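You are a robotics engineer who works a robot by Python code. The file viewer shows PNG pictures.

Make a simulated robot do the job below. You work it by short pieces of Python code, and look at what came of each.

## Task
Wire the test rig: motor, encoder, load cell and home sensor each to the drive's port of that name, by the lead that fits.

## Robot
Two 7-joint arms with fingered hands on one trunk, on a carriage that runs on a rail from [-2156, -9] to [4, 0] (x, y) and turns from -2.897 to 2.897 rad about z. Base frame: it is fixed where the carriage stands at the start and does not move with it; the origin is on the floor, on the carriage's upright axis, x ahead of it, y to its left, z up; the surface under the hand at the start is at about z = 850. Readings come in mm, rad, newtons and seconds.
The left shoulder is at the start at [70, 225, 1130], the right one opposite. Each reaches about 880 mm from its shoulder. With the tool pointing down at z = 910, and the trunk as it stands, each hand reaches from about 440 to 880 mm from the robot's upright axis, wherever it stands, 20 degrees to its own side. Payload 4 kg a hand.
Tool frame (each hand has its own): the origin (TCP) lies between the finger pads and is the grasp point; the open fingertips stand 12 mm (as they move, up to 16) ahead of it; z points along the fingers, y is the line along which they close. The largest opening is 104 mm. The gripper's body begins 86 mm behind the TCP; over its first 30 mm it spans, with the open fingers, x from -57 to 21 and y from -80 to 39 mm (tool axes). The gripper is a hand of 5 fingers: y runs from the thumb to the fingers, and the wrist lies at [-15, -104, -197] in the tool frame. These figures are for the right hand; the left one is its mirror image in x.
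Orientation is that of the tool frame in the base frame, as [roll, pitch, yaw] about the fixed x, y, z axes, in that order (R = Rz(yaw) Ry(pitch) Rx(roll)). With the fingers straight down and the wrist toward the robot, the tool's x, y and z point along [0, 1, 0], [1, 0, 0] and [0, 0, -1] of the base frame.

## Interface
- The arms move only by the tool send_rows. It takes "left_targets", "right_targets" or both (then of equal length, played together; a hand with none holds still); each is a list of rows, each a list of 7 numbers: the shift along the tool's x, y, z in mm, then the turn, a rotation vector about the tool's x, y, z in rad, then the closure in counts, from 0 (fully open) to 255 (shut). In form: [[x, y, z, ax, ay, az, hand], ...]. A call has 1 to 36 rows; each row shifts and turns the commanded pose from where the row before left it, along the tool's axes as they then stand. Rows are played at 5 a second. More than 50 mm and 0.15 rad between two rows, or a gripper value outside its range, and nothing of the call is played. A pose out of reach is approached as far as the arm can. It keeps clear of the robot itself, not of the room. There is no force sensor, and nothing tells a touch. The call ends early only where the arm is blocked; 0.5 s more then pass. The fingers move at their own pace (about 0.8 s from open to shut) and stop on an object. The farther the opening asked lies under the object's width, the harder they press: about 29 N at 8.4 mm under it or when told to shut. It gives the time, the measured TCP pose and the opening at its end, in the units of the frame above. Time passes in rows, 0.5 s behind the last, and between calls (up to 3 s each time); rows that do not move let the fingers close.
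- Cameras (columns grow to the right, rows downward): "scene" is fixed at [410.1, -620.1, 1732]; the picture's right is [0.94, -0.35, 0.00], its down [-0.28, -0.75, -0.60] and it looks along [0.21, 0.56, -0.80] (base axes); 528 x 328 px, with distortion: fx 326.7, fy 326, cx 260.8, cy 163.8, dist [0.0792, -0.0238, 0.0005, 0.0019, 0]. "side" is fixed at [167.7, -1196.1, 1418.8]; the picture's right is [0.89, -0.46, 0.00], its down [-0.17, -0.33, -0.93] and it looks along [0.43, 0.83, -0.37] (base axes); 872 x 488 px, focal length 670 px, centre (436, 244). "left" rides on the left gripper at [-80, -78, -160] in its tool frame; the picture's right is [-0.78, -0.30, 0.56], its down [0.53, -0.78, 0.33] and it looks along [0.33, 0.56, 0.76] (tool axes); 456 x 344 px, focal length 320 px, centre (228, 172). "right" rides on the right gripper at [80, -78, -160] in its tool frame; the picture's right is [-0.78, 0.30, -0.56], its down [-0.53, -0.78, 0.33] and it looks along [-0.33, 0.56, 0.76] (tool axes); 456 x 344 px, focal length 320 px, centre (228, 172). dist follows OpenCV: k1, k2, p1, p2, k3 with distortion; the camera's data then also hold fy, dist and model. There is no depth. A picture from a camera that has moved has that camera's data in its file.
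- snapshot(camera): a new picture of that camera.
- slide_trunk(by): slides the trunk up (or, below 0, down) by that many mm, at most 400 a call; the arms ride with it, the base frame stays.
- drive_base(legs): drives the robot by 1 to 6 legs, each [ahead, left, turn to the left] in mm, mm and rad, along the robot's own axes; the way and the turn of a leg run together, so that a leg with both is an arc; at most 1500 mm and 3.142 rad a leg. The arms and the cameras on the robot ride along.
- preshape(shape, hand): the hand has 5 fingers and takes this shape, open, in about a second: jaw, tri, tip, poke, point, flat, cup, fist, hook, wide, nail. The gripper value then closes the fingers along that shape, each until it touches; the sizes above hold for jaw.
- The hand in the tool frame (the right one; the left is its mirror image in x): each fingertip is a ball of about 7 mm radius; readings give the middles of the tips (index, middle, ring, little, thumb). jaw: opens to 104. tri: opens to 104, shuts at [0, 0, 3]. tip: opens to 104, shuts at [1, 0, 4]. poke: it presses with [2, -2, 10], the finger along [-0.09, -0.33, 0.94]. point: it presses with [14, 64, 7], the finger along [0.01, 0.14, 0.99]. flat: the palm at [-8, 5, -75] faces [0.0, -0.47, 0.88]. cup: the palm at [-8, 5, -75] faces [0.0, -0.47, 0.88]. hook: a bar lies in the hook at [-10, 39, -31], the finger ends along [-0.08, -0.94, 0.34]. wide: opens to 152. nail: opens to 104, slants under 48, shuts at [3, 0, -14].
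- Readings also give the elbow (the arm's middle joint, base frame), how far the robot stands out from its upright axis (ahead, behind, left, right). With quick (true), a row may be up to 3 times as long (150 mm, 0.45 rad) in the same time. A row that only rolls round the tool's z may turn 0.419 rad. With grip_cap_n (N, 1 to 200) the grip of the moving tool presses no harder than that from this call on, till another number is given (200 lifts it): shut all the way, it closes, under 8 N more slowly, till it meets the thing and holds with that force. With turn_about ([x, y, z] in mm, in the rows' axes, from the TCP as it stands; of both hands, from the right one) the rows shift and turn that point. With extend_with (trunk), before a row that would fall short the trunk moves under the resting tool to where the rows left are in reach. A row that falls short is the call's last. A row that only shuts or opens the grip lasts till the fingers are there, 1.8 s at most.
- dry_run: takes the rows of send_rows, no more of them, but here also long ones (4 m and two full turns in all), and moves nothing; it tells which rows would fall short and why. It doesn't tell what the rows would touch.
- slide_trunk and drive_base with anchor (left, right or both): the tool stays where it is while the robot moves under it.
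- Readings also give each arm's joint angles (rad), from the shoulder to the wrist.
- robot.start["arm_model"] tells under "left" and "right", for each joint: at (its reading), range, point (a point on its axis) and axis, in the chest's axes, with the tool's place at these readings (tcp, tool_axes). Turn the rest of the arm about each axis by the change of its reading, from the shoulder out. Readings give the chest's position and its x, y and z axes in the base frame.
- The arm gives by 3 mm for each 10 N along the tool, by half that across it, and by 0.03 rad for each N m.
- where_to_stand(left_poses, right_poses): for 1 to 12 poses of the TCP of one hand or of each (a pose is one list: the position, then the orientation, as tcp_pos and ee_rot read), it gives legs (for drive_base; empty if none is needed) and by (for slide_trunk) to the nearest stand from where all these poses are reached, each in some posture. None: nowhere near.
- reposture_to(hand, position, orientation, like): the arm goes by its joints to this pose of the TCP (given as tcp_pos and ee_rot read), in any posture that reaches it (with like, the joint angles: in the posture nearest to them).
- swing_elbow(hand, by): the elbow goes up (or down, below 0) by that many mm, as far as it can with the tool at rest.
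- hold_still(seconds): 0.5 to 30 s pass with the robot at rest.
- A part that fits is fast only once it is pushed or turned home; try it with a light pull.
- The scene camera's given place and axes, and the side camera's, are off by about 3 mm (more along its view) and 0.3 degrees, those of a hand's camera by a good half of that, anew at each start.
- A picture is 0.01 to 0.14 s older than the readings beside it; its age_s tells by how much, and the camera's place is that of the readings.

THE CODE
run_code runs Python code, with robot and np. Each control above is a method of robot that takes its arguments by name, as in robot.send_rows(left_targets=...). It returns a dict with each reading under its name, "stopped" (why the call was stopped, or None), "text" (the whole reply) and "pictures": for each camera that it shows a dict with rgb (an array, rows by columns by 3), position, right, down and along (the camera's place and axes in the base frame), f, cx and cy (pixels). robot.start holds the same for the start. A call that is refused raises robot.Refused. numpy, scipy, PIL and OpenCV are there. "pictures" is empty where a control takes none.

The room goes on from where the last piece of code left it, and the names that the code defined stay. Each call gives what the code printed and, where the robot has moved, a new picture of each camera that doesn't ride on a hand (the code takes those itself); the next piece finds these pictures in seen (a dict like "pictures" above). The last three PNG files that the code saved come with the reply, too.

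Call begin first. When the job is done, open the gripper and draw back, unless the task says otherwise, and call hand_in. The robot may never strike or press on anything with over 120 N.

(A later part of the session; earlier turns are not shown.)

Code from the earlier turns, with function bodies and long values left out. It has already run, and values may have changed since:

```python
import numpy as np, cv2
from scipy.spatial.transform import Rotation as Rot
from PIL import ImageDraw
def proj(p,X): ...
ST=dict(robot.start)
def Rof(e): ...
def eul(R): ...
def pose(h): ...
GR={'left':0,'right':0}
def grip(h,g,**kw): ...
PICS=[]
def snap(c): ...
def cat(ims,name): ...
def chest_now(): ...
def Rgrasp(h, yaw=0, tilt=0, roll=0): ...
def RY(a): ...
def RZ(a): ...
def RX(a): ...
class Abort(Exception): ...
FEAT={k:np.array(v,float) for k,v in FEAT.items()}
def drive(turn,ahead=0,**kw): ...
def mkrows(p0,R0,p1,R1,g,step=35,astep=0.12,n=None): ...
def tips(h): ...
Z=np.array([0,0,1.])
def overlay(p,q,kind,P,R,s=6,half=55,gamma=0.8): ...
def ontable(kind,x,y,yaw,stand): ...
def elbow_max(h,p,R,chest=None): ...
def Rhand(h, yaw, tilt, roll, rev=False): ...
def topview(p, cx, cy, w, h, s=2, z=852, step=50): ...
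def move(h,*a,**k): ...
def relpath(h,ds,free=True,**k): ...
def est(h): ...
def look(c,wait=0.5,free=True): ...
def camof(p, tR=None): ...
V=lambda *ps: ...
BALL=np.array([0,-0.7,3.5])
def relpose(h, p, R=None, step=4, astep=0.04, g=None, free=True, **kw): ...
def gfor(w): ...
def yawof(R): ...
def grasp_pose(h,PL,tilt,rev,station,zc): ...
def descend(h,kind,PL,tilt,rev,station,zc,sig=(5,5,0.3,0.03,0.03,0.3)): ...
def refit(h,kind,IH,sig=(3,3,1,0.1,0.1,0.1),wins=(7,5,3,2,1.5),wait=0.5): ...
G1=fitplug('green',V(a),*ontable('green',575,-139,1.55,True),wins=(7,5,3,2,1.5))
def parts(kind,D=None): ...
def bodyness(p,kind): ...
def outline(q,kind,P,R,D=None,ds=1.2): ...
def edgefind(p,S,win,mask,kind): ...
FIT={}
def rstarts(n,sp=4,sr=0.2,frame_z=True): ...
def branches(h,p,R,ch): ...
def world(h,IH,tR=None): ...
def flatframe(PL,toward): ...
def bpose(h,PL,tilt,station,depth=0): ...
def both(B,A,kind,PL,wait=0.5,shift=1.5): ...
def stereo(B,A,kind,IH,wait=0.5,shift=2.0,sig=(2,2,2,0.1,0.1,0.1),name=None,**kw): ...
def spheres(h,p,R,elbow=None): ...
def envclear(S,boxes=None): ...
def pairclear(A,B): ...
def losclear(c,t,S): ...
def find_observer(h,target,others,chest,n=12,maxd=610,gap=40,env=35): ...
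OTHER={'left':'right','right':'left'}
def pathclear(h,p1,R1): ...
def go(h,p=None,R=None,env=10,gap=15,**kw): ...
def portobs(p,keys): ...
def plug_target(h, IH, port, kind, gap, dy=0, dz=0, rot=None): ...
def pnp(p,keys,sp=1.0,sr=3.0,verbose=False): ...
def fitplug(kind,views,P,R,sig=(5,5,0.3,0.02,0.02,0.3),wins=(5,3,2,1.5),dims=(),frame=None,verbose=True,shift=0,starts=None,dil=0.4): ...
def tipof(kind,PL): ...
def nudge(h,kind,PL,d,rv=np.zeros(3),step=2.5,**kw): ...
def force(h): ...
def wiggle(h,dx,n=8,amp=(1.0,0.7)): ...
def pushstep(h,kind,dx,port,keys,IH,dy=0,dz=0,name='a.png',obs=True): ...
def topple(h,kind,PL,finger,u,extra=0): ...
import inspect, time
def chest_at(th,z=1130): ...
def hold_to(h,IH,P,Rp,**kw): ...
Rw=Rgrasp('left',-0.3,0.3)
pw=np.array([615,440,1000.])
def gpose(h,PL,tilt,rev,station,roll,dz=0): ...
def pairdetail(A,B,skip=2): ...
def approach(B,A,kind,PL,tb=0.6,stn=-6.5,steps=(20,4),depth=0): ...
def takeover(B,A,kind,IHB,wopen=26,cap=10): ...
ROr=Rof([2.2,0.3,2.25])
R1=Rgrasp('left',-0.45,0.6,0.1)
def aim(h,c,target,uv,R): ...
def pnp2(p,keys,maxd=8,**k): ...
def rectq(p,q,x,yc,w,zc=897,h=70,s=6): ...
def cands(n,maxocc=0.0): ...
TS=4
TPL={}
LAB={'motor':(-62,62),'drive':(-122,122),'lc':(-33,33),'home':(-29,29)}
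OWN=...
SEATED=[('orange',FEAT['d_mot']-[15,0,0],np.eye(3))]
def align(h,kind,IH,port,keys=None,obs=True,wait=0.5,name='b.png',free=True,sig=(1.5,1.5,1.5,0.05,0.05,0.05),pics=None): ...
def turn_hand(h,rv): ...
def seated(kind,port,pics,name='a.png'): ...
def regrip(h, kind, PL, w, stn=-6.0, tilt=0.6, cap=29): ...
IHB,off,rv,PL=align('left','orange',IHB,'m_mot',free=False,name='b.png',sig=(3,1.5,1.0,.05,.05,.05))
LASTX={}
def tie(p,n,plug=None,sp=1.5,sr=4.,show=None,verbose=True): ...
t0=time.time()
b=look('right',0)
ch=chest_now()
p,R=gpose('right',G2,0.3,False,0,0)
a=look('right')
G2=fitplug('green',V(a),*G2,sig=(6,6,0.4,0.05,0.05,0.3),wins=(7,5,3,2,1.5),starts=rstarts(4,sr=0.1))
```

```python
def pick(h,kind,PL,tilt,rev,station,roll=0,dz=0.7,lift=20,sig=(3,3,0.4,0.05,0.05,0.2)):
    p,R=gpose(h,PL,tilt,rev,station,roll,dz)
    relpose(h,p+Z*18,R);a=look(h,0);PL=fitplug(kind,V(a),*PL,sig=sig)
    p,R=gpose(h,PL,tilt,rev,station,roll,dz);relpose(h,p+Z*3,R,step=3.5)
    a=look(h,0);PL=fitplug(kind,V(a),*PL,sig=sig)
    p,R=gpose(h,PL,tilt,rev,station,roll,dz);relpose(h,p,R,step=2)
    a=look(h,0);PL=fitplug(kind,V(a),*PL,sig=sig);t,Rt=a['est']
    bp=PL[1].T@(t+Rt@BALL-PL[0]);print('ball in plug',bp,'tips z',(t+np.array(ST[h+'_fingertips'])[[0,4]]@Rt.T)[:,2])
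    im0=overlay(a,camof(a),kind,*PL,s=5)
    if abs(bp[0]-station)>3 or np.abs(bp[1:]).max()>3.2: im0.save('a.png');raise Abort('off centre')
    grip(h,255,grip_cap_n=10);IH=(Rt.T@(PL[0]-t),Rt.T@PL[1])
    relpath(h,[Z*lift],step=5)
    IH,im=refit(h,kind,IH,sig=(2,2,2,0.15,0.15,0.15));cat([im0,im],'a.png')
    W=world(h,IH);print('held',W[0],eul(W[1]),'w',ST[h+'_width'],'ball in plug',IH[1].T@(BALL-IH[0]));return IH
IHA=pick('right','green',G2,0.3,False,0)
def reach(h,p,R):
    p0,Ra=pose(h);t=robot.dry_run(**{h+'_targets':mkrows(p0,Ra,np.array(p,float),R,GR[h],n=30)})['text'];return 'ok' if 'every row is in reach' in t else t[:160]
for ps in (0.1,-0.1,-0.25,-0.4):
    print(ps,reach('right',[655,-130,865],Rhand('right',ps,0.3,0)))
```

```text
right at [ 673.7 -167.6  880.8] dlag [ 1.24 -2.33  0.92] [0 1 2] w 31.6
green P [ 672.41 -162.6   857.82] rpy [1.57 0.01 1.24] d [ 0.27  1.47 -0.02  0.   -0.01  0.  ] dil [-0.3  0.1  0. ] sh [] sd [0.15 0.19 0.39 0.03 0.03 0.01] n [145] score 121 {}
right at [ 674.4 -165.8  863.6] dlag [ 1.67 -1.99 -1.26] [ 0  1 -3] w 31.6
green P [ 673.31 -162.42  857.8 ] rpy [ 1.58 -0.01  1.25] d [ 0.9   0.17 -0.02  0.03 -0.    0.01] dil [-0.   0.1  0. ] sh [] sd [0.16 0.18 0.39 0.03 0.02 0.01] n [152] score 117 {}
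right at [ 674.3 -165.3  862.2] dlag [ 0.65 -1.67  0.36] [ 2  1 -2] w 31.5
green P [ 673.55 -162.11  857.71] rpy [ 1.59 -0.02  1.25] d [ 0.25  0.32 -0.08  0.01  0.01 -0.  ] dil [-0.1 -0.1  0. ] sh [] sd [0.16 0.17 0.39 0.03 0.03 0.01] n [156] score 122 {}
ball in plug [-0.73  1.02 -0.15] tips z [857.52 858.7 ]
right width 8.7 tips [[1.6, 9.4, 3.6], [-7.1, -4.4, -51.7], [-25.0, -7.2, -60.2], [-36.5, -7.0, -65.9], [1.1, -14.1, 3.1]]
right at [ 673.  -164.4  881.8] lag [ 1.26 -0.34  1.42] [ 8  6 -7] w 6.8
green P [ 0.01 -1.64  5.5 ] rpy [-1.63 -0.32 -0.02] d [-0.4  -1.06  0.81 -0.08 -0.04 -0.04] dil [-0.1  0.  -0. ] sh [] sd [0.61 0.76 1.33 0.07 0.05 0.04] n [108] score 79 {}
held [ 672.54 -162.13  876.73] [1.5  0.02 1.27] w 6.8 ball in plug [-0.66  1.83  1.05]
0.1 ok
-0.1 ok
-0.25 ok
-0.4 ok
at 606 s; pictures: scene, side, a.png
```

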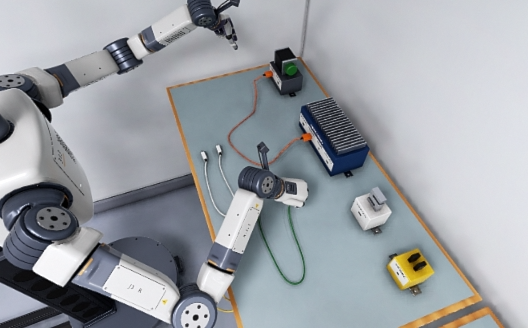

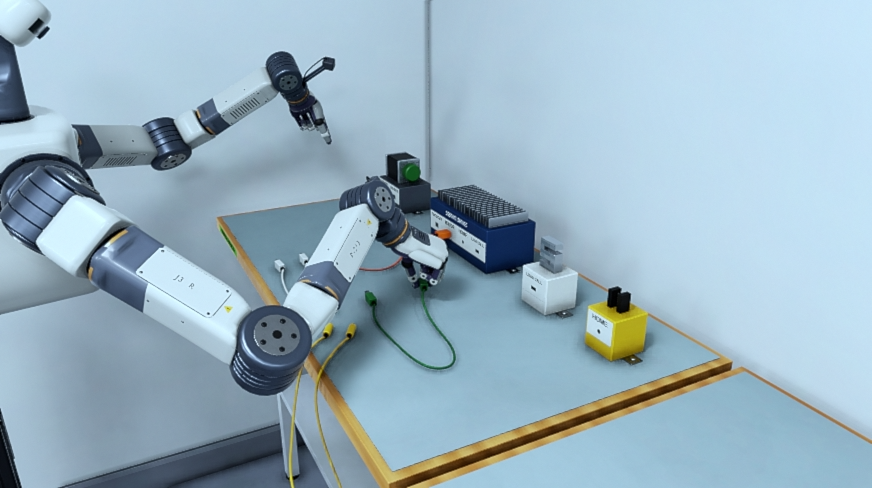

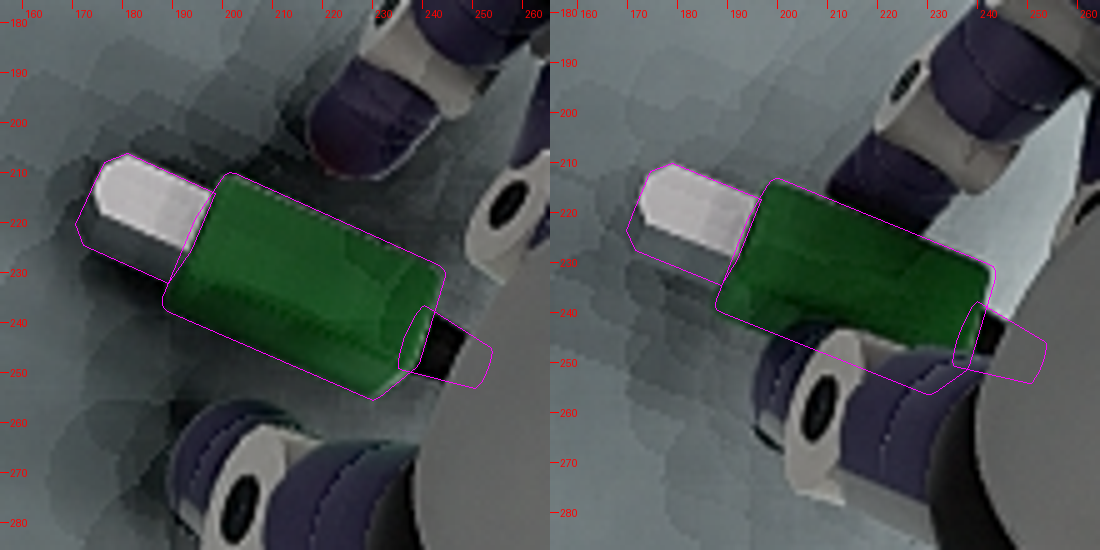

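```python
def setdown(h,kind,IH,x,y,yaw,zc,roll=np.pi/2,w=30,up=32):
    Rp=RZ(yaw)@RX(roll);IH,im=refit(h,kind,IH,sig=(2,2,2,0.1,0.1,0.1));look(h,0)
    # keep the hand's own attitude; only go down till the plug stands
    P,Rq=world(h,IH);t,R=est(h);relpose(h,t+np.array([x,y,850+zc])-P,R,step=3);print('tips z',tips(h)[[0,4],2])
    grip(h,gfor(w));relpath(h,[Z*up],step=6)
    a=look(h);PL=fitplug(kind,V(a),*ontable(kind,x,y,yaw,True),sig=(8,8,0.7,0.3,0.3,0.5),wins=(7,5,3,2,1.5),starts=rstarts(8))
    overlay(a,camof(a),kind,*PL,half=70).save('b.png');return PL
go('right',[670,-140,885],Rhand('right',0.5,0.3,0),step=15,env=0);print(np.round(ST['right_joint angles'],2))
go('right',[655,-125,882],Rhand('right',-0.42,0.3,0),step=15,env=0);print(np.round(ST['right_joint angles'],2),ST['right_elbow'])
go('right',[668,-131,880],step=8,env=0)
G2=setdown('right','green',IHA,668,-131,-0.4,8.6)
topview(snap('scene'),640,-40,1100,500,s=1.6).save('a.png')
```

```text
right at [ 671.2 -138.5  883.5] err [ 1.2  1.5 -1.5] [ 1 -1  0] w 6.8 elb [370.8, -307.5, 938.4]
[ 0.87  0.44 -0.72  1.66  0.15 -1.95  1.78]
right at [ 656.2 -125.1  881.6] err [ 1.2 -0.1 -0.4] [-4  0  3] w 7.5 elb [440.9, -253.0, 1114.4]
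[ 1.52  0.33 -1.7   1.16  1.2  -2.02  3.01] [440.9, -253.0, 1114.4]
right at [ 668.5 -131.6  882.1] err [ 0.5 -0.6  2.1] [-2  1  4] w 7.8 elb [438.3, -250.9, 1116.6]
green P [-0.05 -1.66  6.68] rpy [-1.52 -0.26 -0.03] d [-0.06 -0.02  1.18  0.1   0.06  0.02] dil [-0.   0.1  0. ] sh [] sd [0.53 0.56 1.2  0.03 0.04 0.02] n [113] score 90 {}
right at [ 664.6 -131.3  864.8] dlag [-0.97  0.42 -0.19] [-2  2  0] w 7.8
tips z [861.03 862.49]
right width 32.9 tips [[0.1, 24.2, 3.6], [-9.3, -3.3, -47.7], [-25.5, -8.1, -57.1], [-36.2, -8.0, -62.4], [0.3, -23.9, 3.1]]
right at [ 664.5 -131.8  896.2] lag [-1.48 -1.02  1.82] [-2  0 -4] w 32.9
green P [ 668.42 -130.14  857.82] rpy [ 1.56  0.   -0.21] d [ 0.42  0.86 -0.08 -0.    0.01  0.19] dil [-0.2  0.1  0. ] sh [] sd [0.23 0.21 0.67 0.03 0.05 0.02] n [116] score 89 {}
at 617 s; pictures: scene, side, b.png, a.png
```

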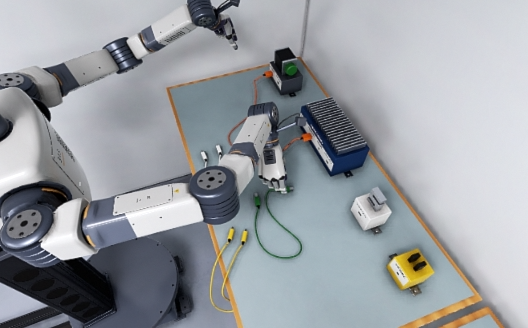

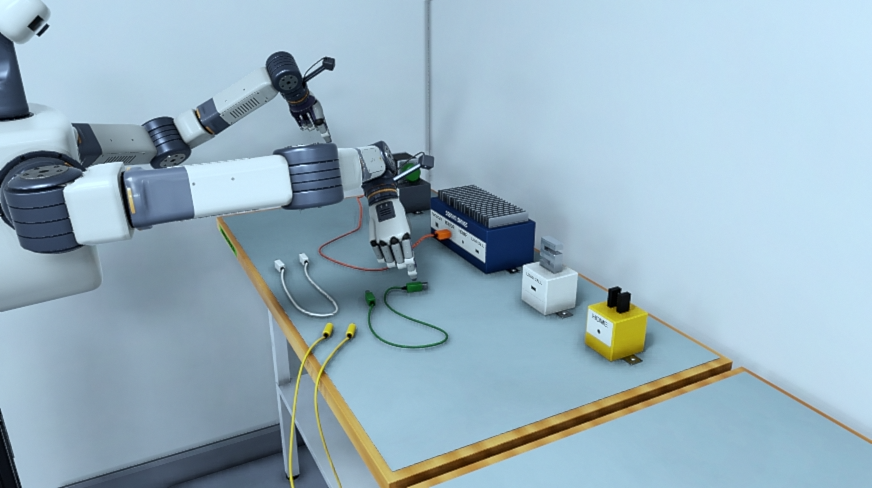

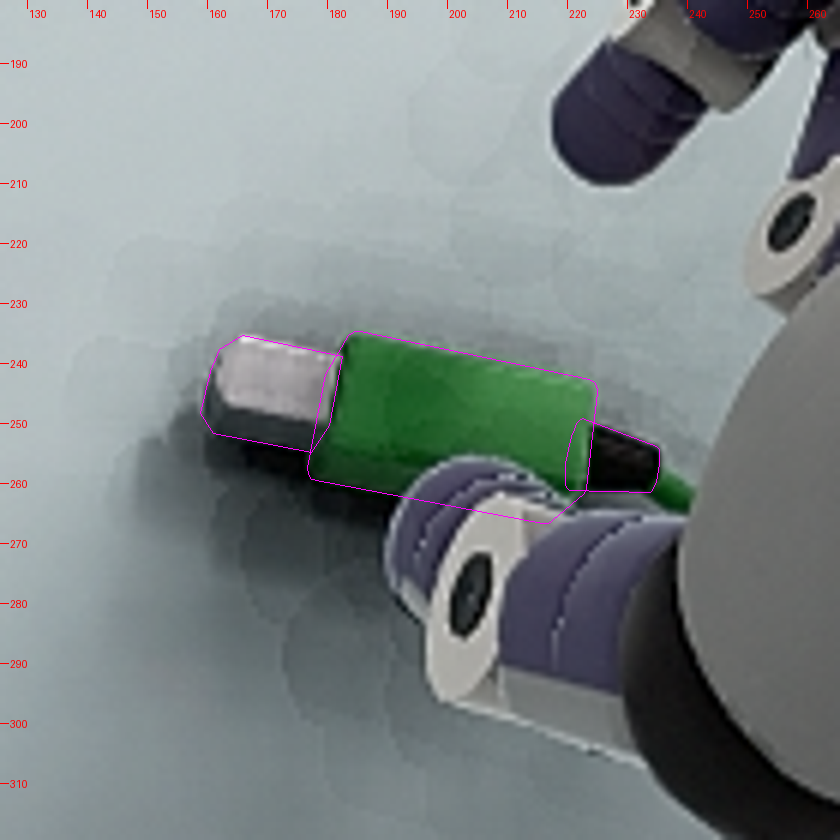

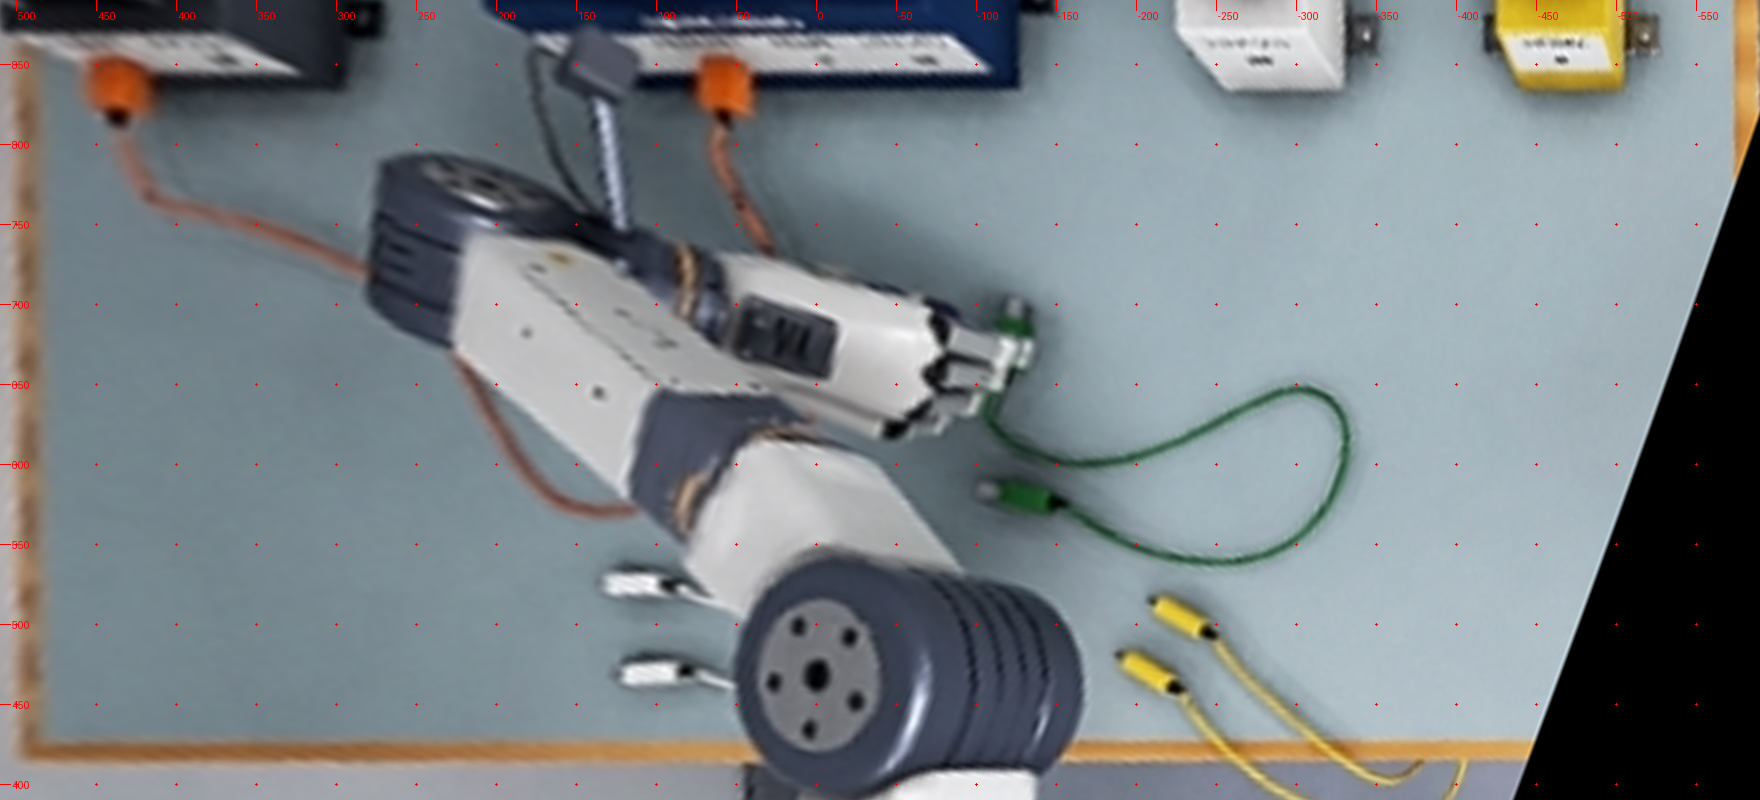

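```python
move('right',[660,-135,980],step=20)
go('right',[660,-160,985],Rgrasp('right',0.8,0.1));print(np.round(ST['right_joint angles'],2))
go('right',[660,-150,985],Rgrasp('right',2.0,0.2));print(np.round(ST['right_joint angles'],2))
go('left',pw,Rw)
drive(0.55-ST['robot x, y, heading'][2],anchor='both');print(np.round(ST['right_joint angles'],2))
p,R=gpose('right',G2,0.43,True,6,0)
go('right',p+Z*90,R,g=gfor(30));print(np.round(ST['right_joint angles'],2))
go('right',p+Z*30,R,step=15);print(np.round(ST['right_joint angles'],2))
a=look('right');G2=fitplug('green',V(a),*G2,sig=(6,6,0.4,0.05,0.05,0.3),wins=(7,5,3,2,1.5),starts=rstarts(4,sr=0.1))
overlay(a,camof(a),'green',*G2,half=70).save('a.png')
```

```text
right at [ 659.6 -135.8  980.6] err [-0.4 -0.8  0.6] [-3 -2  4] w 32.9 elb [425.8, -245.2, 1235.6]
right at [ 661.2 -157.8  982.6] err [ 1.2  2.2 -2.4] [-1 -4  3] w 32.9 elb [379.5, -361.4, 1253.8]
[ 2.08  0.65 -2.15  1.68  1.29 -1.4   1.97]
right at [ 660.3 -152.   986.7] err [ 0.3 -2.   1.7] [ 9  0 -2] w 32.9 elb [338.4, -446.0, 1204.6]
[ 1.96  0.96 -2.    1.61  1.75 -0.79  0.4 ]
left at [ 616.4  441.9 1002. ] err [1.4 1.9 2. ] [ 5 -4  4] w 34.1 elb [256.5, 471.5, 1031.2]
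base [-0.6, 1.1, 0.553] chest [1.3, -0.8, 1130.3] L [616.3, 442.1, 1002.0] [221.1, 412.2, 1068.8] R [658.9, -151.5, 987.6] [345.1, -452.3, 1117.4]
[ 2.11  1.67 -1.92  1.88  1.52 -1.09  0.42]
right at [ 676.9 -130.2  951.5] err [1.04 0.82 0.52] [ 3 -4  2] w 32.9 elb [448.0, -361.1, 1157.1]
[ 1.85  1.25 -2.01  1.13  2.49 -1.41 -0.92]
right at [ 676.7 -133.   890.9] err [ 0.84 -1.98 -0.08] [-5  4  3] w 32.9 elb [452.1, -355.6, 1137.9]
[ 1.7   1.23 -1.99  1.1   2.53 -1.33 -1.02]
green P [ 667.87 -130.52  857.81] rpy [ 1.58  0.02 -0.21] d [-0.55 -0.38 -0.01  0.02  0.01  0.  ] dil [0.  0.1 0. ] sh [] sd [0.16 0.16 0.4  0.02 0.03 0.01] n [147] score 124 {}
at 634 s; pictures: scene, side, a.png
```

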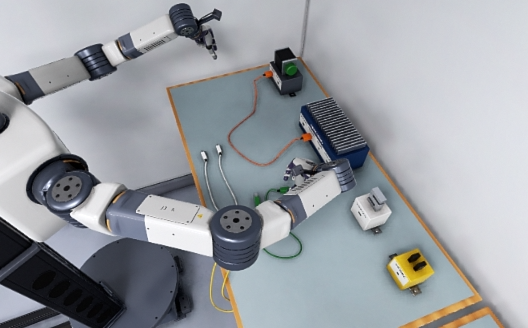

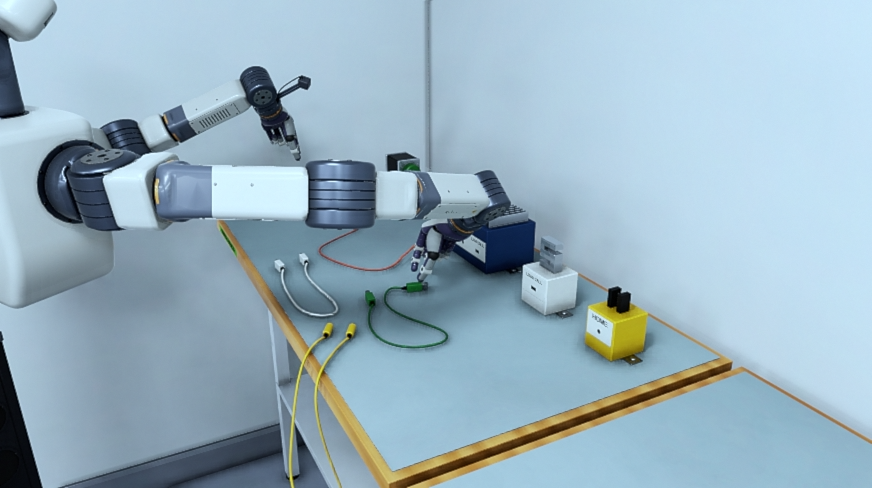

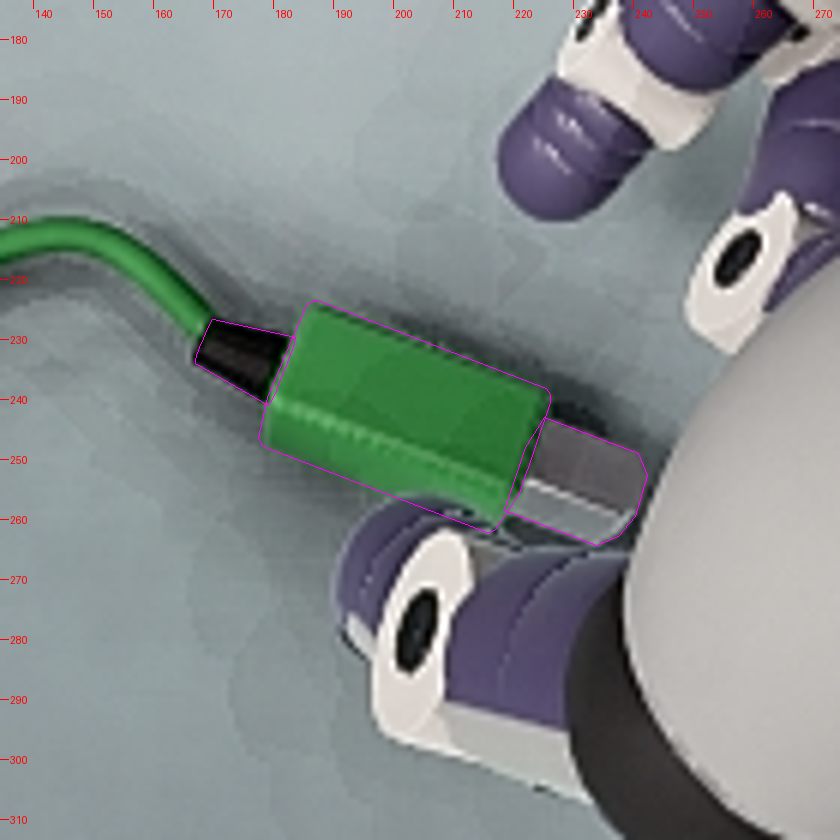

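```python
IHA=pick('right','green',G2,0.43,True,6.5,dz=0.4)
```

```text
right at [ 675.4 -129.5  878.3] dlag [-0.4   1.99 -0.94] [1 1 0] w 32.9
green P [ 668.45 -131.12  857.86] rpy [ 1.59 -0.   -0.22] d [ 0.58 -0.6   0.05  0.   -0.02 -0.01] dil [0.2 0.2 0.1] sh [] sd [0.19 0.17 0.4  0.02 0.03 0.01] n [154] score 125 {}
right at [ 675.8 -130.8  863.5] dlag [-0.57  1.36 -0.94] [ 1 -1  0] w 32.9
green P [ 668.34 -130.8   857.92] rpy [ 1.58 -0.01 -0.22] d [-0.11  0.32  0.06 -0.01 -0.   -0.  ] dil [0.2 0.3 0.2] sh [] sd [0.15 0.17 0.39 0.02 0.03 0.01] n [175] score 145 {}
right at [ 676.4 -131.6  863.1] dlag [0.14 0.26 1.56] [ 2 -1  0] w 30.4
green P [ 667.17 -131.75  857.93] rpy [ 1.58 -0.01 -0.22] d [-1.18 -0.96  0.   -0.    0.   -0.  ] dil [-0.   0.1  0.1] sh [] sd [0.15 0.17 0.39 0.02 0.03 0.01] n [169] score 138 {}
ball in plug [ 7.37  0.87 -1.24] tips z [858.72 858.44]
right width 7.5 tips [[1.5, 10.0, 4.2], [-8.5, -3.2, -52.9], [-25.5, -6.6, -61.5], [-36.3, -7.1, -67.1], [2.2, -14.2, 3.0]]
right at [ 675.3 -132.1  880.4] lag [-1.6  -1.41 -1.1 ] [-4  2  4] w 6.8
green P [ 5.67 -1.59  7.12] rpy [-1.57  0.46  3.07] d [-0.65  0.32 -0.28  0.01 -0.02 -0.07] dil [-0.1  0.1  0. ] sh [] sd [0.63 0.65 1.4  0.03 0.04 0.02] n [110] score 92 {}
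held [ 667.62 -131.53  877.78] [ 1.6  -0.03 -0.16] w 6.8 ball in plug [ 6.73  0.73 -0.48]
at 641 s; pictures: scene, side, a.png
```

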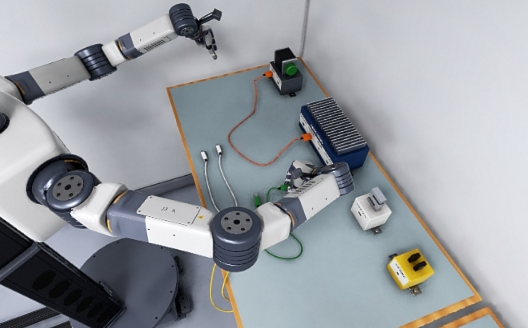

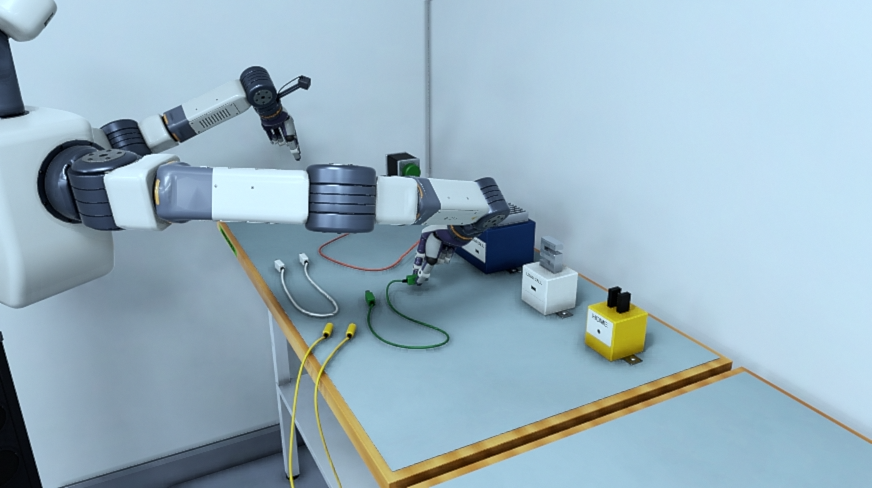

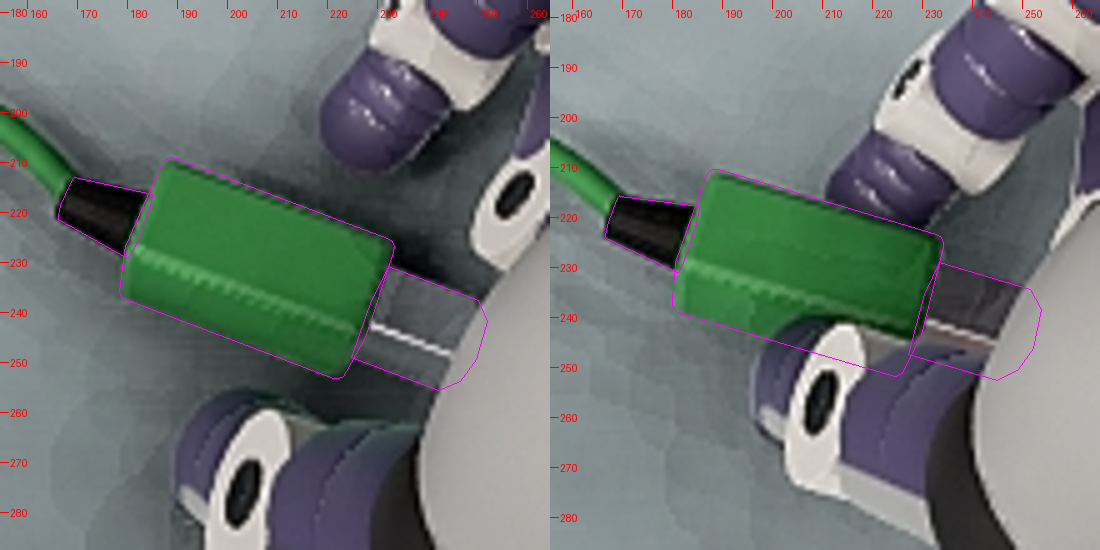

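```python
def present(A,kind,IHA,H,yw,via=None):
    sg=-1 if A=='right' else 1
    RA=Rhand(A,yw,0.43,0.7*sg,True);pa=np.array(H,float)-RA@IHA[0]
    go(A,pa,RA,step=20);print(np.round(ST[A+'_joint angles'],2))
    IHA,im=refit(A,kind,IHA,sig=(2,2,1.5,.1,.1,.1));im.save('b.png');print('ball in plug',IHA[1].T@(BALL-IHA[0]),'w',ST[A+'_width']);look(A,0)
    return IHA
def meet(B,A,kind,IHA,yw,w,pre=100):
    sg=1 if B=='left' else -1
    PL=flatframe(world(A,IHA),-Rhand(B,yw,0.6,0.87*sg)[:,2]);print(PL[0],eul(PL[1]))
    pb,RB=bpose(B,PL,0.6,-6.5);print(pairdetail(spheres(A,*pose(A)),spheres(B,pb,RB)))
    go(B,pb-pre*RB[:,2],RB,g=gfor(w),step=25);print(np.round(ST[B+'_joint angles'],2))
    go(B,pb-45*RB[:,2],RB,step=12,gap=5)
    PL,IHB,a,b=both(B,A,kind,PL)
    cat([overlay(a,camof(a),kind,*PL,half=70,s=5),overlay(b,camof(b),kind,*PL,half=70,s=5)],'a.png');return PL
go('right',[665,-90,930],Rhand('right',-0.4,0.43,-0.1,True),step=15,env=0)
IHA=present('right','green',IHA,[635,140,975],-1.15)
PL=meet('left','right','green',IHA,-1.15,30)
```

```text
right at [664.7 -90.9 927.8] err [-0.3 -0.9 -2.2] [ 1 -3 -5] w 6.8 elb [443.0, -364.7, 1151.8]
right at [643.9 134.7 978.8] err [2.05 0.53 1.68] [ 3 -2  6] w 6.7 elb [505.6, -181.1, 1215.3]
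[ 1.92  0.66 -2.09  1.13  2.27 -1.28  0.7 ]
green P [ 5.94 -1.45  7.09] rpy [-1.55  0.52  3.14] d [ 0.27  0.15 -0.03 -0.02 -0.06  0.06] dil [-0.1  0.1  0.1] sh [] sd [0.54 0.56 1.25 0.03 0.04 0.03] n [114] score 94 {}
ball in plug [ 6.94  0.14 -0.72] w 6.7
[636.93 141.03 977.16] [ 0.89 -0.06 -1.08]
[(3, 0, 11.1), (3, 2, 11.9), (1, 2, 12.9), (2, 0, 14.0), (1, 3, 14.1), (2, 1, 24.6)]
left at [ 547.4  167.  1028.1] err [ 0.93 -3.38  1.24] [3 3 2] w 32.3 elb [139.7, 439.2, 949.9]
[ 0.99  0.28 -1.28  1.98 -0.4  -1.01  1.69]
left at [592.2 161.7 999.5] err [-0.93  3.74 -1.02] [-5 -3  1] w 32.3 elb [155.4, 416.3, 940.0]
green P [636.3  142.76 975.31] rpy [ 0.88 -0.02 -1.09] d [-0.64  1.72 -1.84  0.03  0.03 -0.01] dil [-0.3 -0.3 -0.1 -0.  -0.1  0.1] sh [1.8 2. ] sd [0.75 0.2  0.25 0.01 0.02 0.01] n [107, 123] score 186 {}
ball in plug frame [-35.01  -0.85  35.99]
at 652 s; pictures: scene, side, b.png, a.png
```

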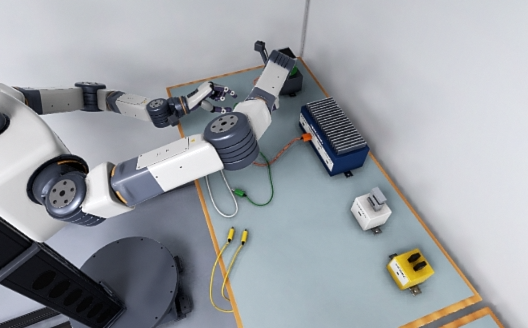

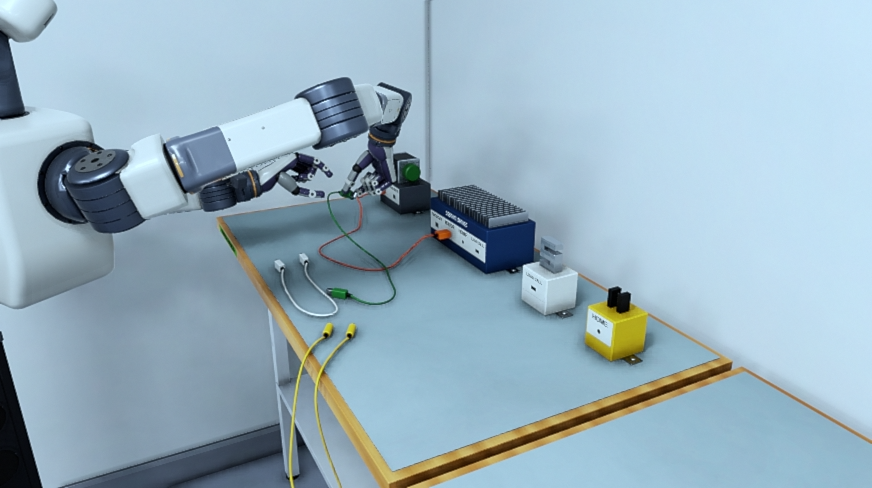

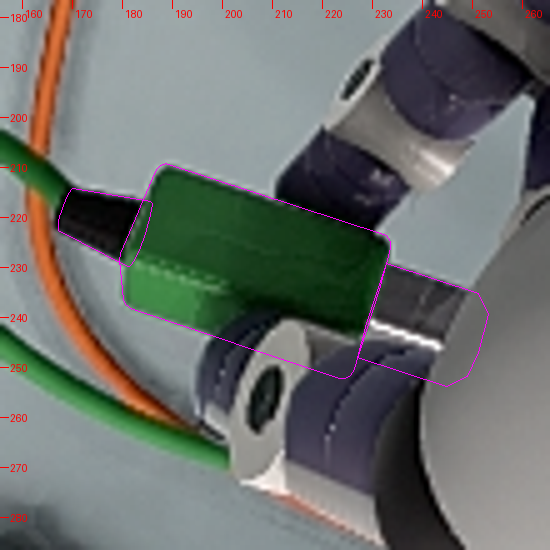

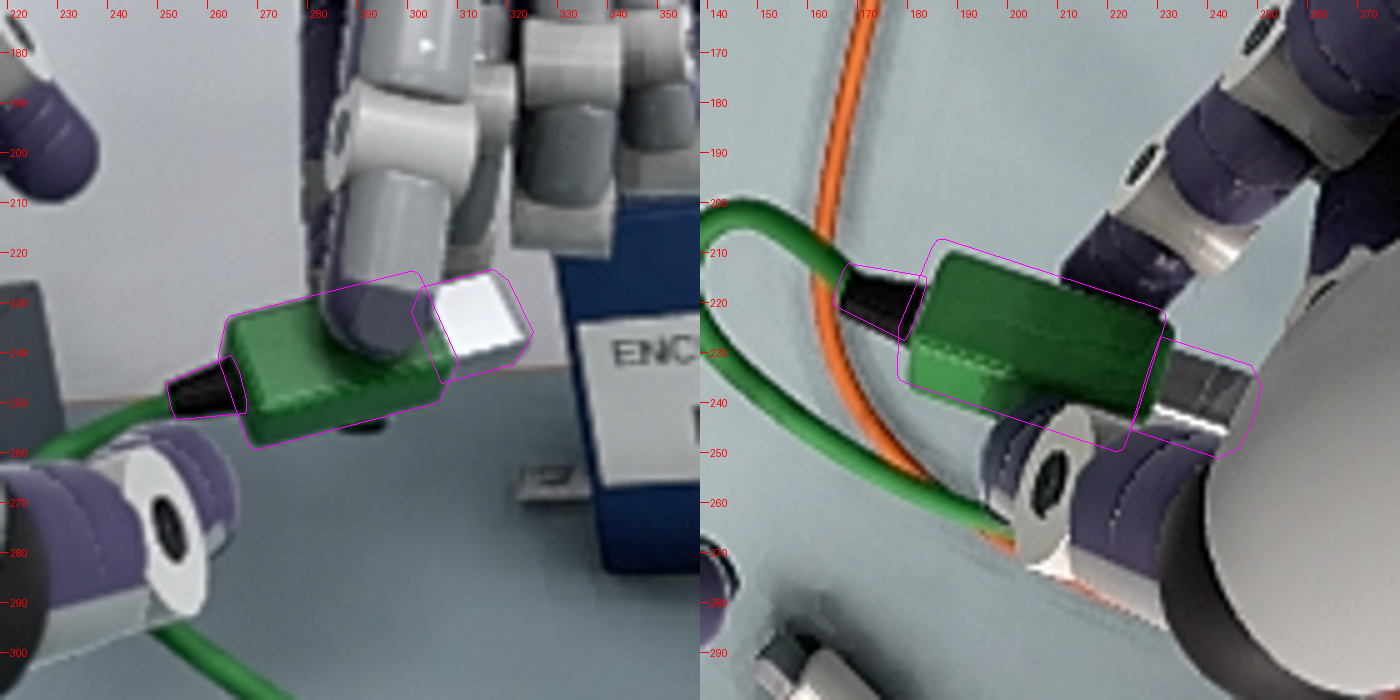

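```python
def tipcheck(B,A,kind,PL,name='b.png'):
    a,b=PICS[-2],PICS[-1];t,R=a['est'];tp=t+np.array(ST[B+'_fingertips'])[[0,4]]@R.T;ims=[]
    sh=FIT['x'][-2:]
    for p,s_ in ((a,np.zeros(2)),(b,sh)):
        q=camof(p);q=dict(q,cx=q['cx']+s_[0],cy=q['cy']+s_[1]);im=overlay(p,q,kind,*PL,s=7,half=55,gamma=0.6);c=proj(q,PL[0]+PL[1][:,0]*3);D=ImageDraw.Draw(im)
        for x,r in zip(tp,(7,8)):
            u=(proj(q,x)-[int(c[0])-55,int(c[1])-55]+.5)*7;rr=r*320/((x-q['position'])@q['along'])*7;D.ellipse([u[0]-rr,u[1]-rr,u[0]+rr,u[1]+rr],outline=(0,255,255))
        ims.append(im)
    cat(ims,name)
PL,IHB=approach('left','right','green',PL,depth=0.6)
tipcheck('left','right','green',PL,'a.png')
print(np.linalg.norm(tips('left')[[0,4]][:,None]-tips('right')[[0,4]][None],axis=2))
```

```text
left at [615.6 154.2 988.7] dlag [0.97 0.14 1.24] [ 1 -3 -1] w 32.3
green P [635.98 142.89 975.81] rpy [ 0.89 -0.01 -1.08] d [-0.31  0.13  0.5   0.01 -0.    0.01] dil [-0.3 -0.4 -0.  -0.1 -0.2  0.1] sh [2.4 2.5] sd [0.72 0.2  0.24 0.01 0.02 0.01] n [124, 97] score 179 {}
ball in plug frame [-17.33   0.23  15.39]
left at [628.2 149.1 979.8] dlag [ 0.71 -1.47  0.02] [1 4 1] w 32.3
green P [635.43 142.98 976.09] rpy [ 0.88 -0.01 -1.07] d [-0.56  0.09  0.28 -0.    0.01  0.02] dil [-0.4 -0.3 -0.1  0.2 -0.   0. ] sh [2.5 2.6] sd [0.72 0.22 0.22 0.02 0.03 0.01] n [141, 58] score 164 {}
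ball in plug frame [-7.75 -0.02  2.13]
left at [631.  149.  977.8] dlag [ 0.83 -0.77 -0.25] [ 2  1 -1] w 32.3
green P [635.84 142.47 976.14] rpy [ 0.87 -0.01 -1.08] d [ 0.41 -0.51  0.05 -0.01  0.   -0.02] dil [-0.4 -0.4  0.   0.1 -0.   0. ] sh [1.6 1.9] sd [0.72 0.24 0.23 0.02 0.03 0.01] n [144, 53] score 160 {}
ball in plug frame [-6.92 -0.13 -0.42]
[[27.42 28.91]
 [29.94 31.39]]
at 658 s; pictures: scene, side, a.png
```

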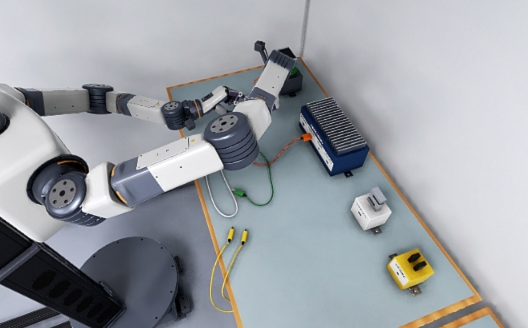

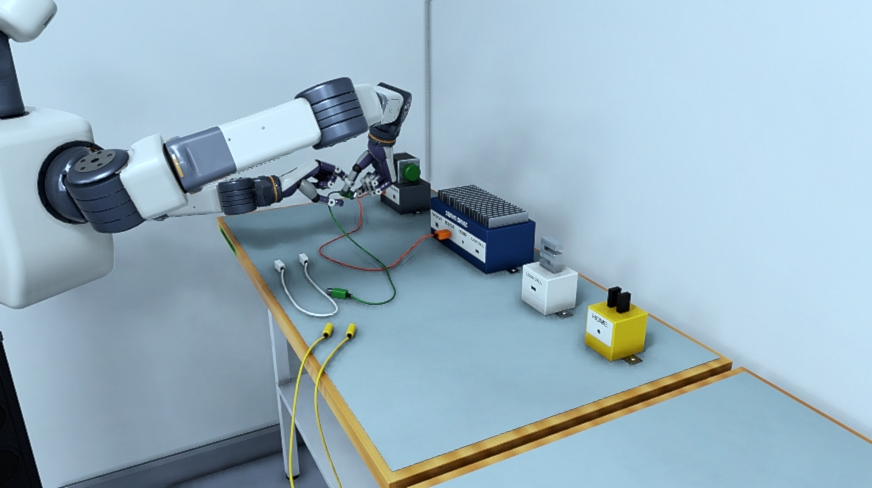

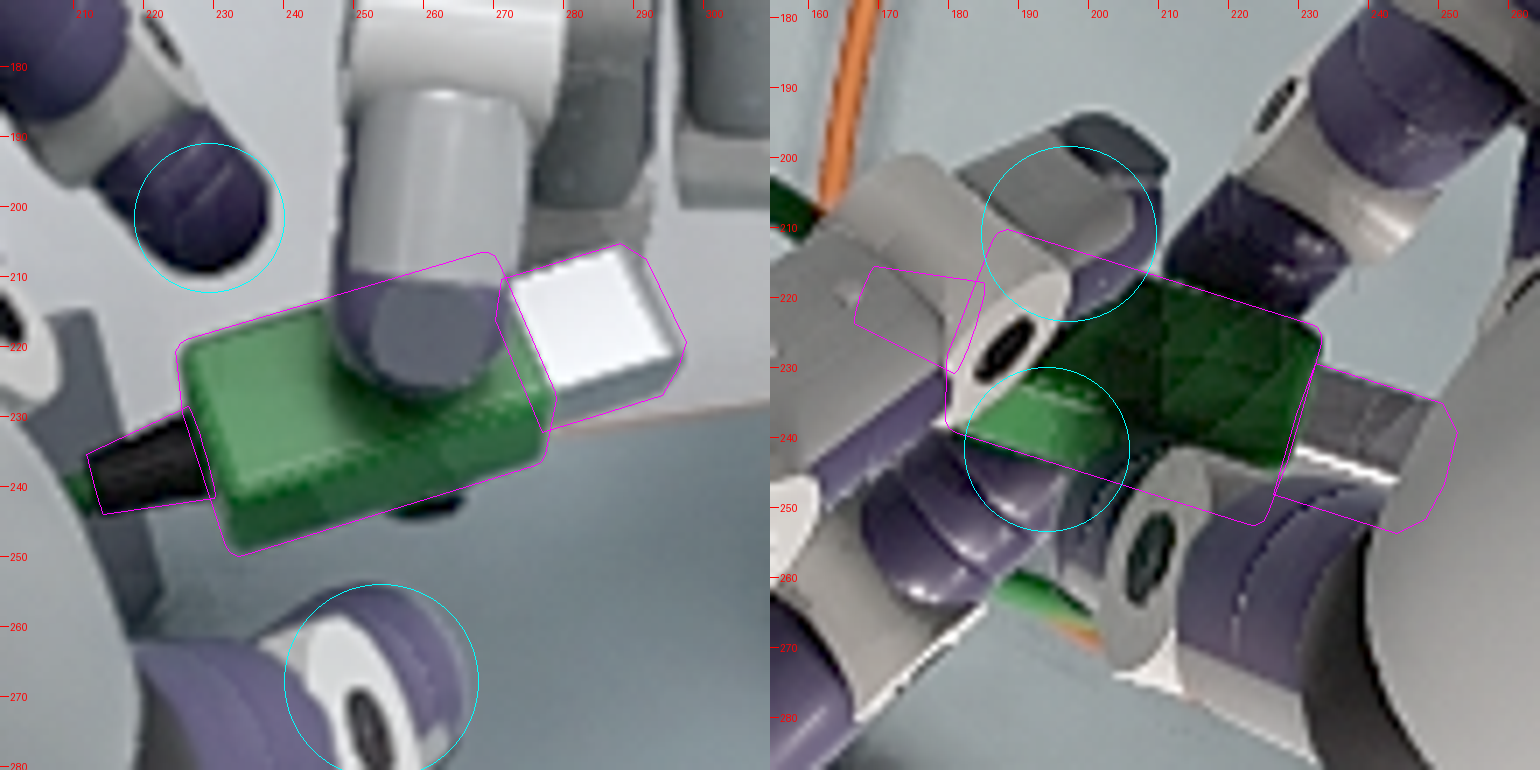

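```python
IHB=takeover('left','right','green',IHB)
```

```text
left width 11.5 tips [[-0.7, 12.7, 3.9], [8.9, -3.8, -53.3], [25.5, -7.5, -60.9], [36.6, -8.0, -67.4], [0.6, -14.1, 4.0]]
right width 26.0 tips [[0.3, 21.6, 4.3], [-7.4, -3.6, -47.8], [-25.1, -5.6, -57.2], [-36.7, -7.3, -64.7], [0.2, -22.8, 2.9]]
right at [ 674.3  128.1 1010.6] lag [0.74 0.29 2.2 ] [ 3 -2  7] w 25.9
green P [-5.85 -0.26  7.33] rpy [-3.13 -0.6  -3.12] d [ 0.16  0.35  0.37 -0.01  0.02  0.02] dil [-0.2 -0.4  0.  -0.  -0.   0. ] sh [0.4 1.4] sd [0.35 0.4  0.88 0.03 0.01 0.02] n [136, 67] score 168 {}
ball in plug [-6.98 -0.54 -0.12] plug vs nominal [ 0.02 -0.   -0.01] w 11.3
at 664 s; pictures: scene, side, a.png
```

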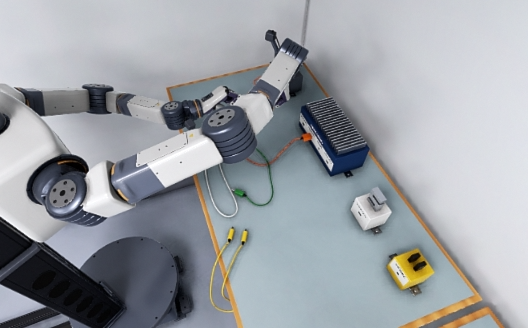

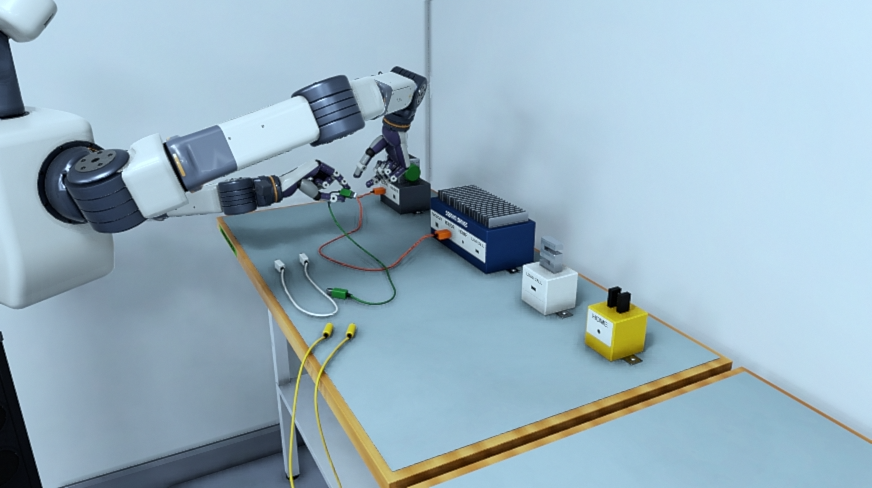

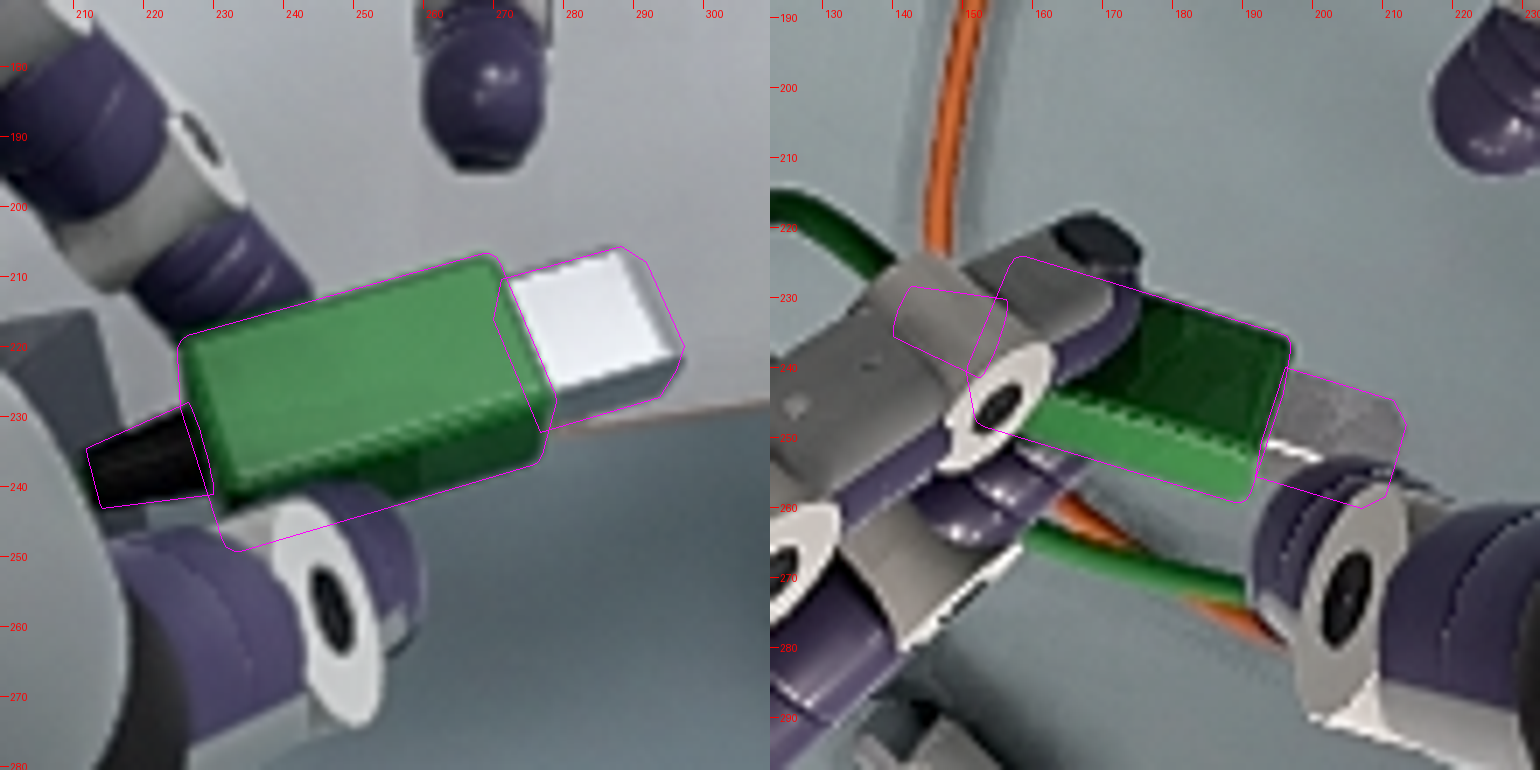

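```python
move('right',d=[10,-70,30],step=20)
go('right',[700,-20,1040],Rhand('right',-1.3,0.3,0.1,True))
go('right',[730,-10,1030],ROr);print(np.round(ST['right_joint angles'],2))
go('left',[700,250,945],R1,step=20);print(np.round(ST['left_joint angles'],2))
drive(-0.05-ST['robot x, y, heading'][2],anchor='both')
IHB,im=refit('left','green',IHB,sig=(1,1,1,.05,.1,.05));im.save('b.png')
pI,RIl=plug_target('left',IHB,FEAT['m_enc'],'green',22)
go('left',pI+[-15,0,25],RIl,step=15);go('left',pI,RIl,step=10);print(np.round(ST['left_joint angles'],2))
grip('left',255,grip_cap_n=29)
topview(snap('scene'),640,-40,1100,500,s=1.6).save('a.png')
```

```text
right at [ 681.7   59.7 1037. ] err [-1.86  1.89 -1.4 ] [-6  0 -3] w 25.9 elb [499.4, -213.6, 1230.4]
right at [ 703.8  -20.5 1042.1] err [ 3.8 -0.5  2.1] [-3  4 -1] w 25.9 elb [417.9, -387.1, 1188.6]
right at [ 728.    -9.2 1028.3] err [-2.   0.8 -1.7] [2 1 3] w 25.9 elb [393.6, -419.2, 1133.9]
[ 1.82  1.48 -2.05  2.   -0.59 -0.44  1.82]
left at [698.2 250.1 944.2] err [-1.8  0.1 -0.8] [ 0 -5  1] w 11.2 elb [251.7, 346.0, 1053.0]
[ 1.32 -0.13 -1.28  1.02  0.35 -1.26  1.92]
base [-0.3, 3.1, -0.042] chest [-1.3, 1.0, 1129.1] L [696.0, 257.5, 944.9] [325.3, 438.4, 1031.2] R [729.3, -4.3, 1029.6] [361.1, -387.1, 1135.7]
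green P [-5.87  0.13  7.66] rpy [-3.14 -0.61  3.13] d [-0.02  0.39  0.33  0.    0.02 -0.03] dil [-0.2 -0.1  0. ] sh [] sd [0.33 0.36 0.79 0.03 0.03 0.02] n [134] score 115 {}
left at [755.6 321.1 914.9] err [ 1.16 -0.93 -2.83] [ 1 -1  3] w 11.2 elb [359.6, 383.8, 1023.7]
left at [768.1 323.1 895.7] err [-1.34  1.07  2.97] [-1  3 -4] w 11.2 elb [364.0, 377.1, 1026.0]
[ 1.18  0.57 -1.1   1.2   0.32 -1.57  2.3 ]
left width 9.4 tips [[-0.7, 12.7, 3.9], [8.3, -2.1, -58.1], [25.6, -4.0, -65.0], [37.2, -6.3, -70.0], [1.7, -12.3, 2.1]]
at 682 s; pictures: scene, side, b.png, a.png
```

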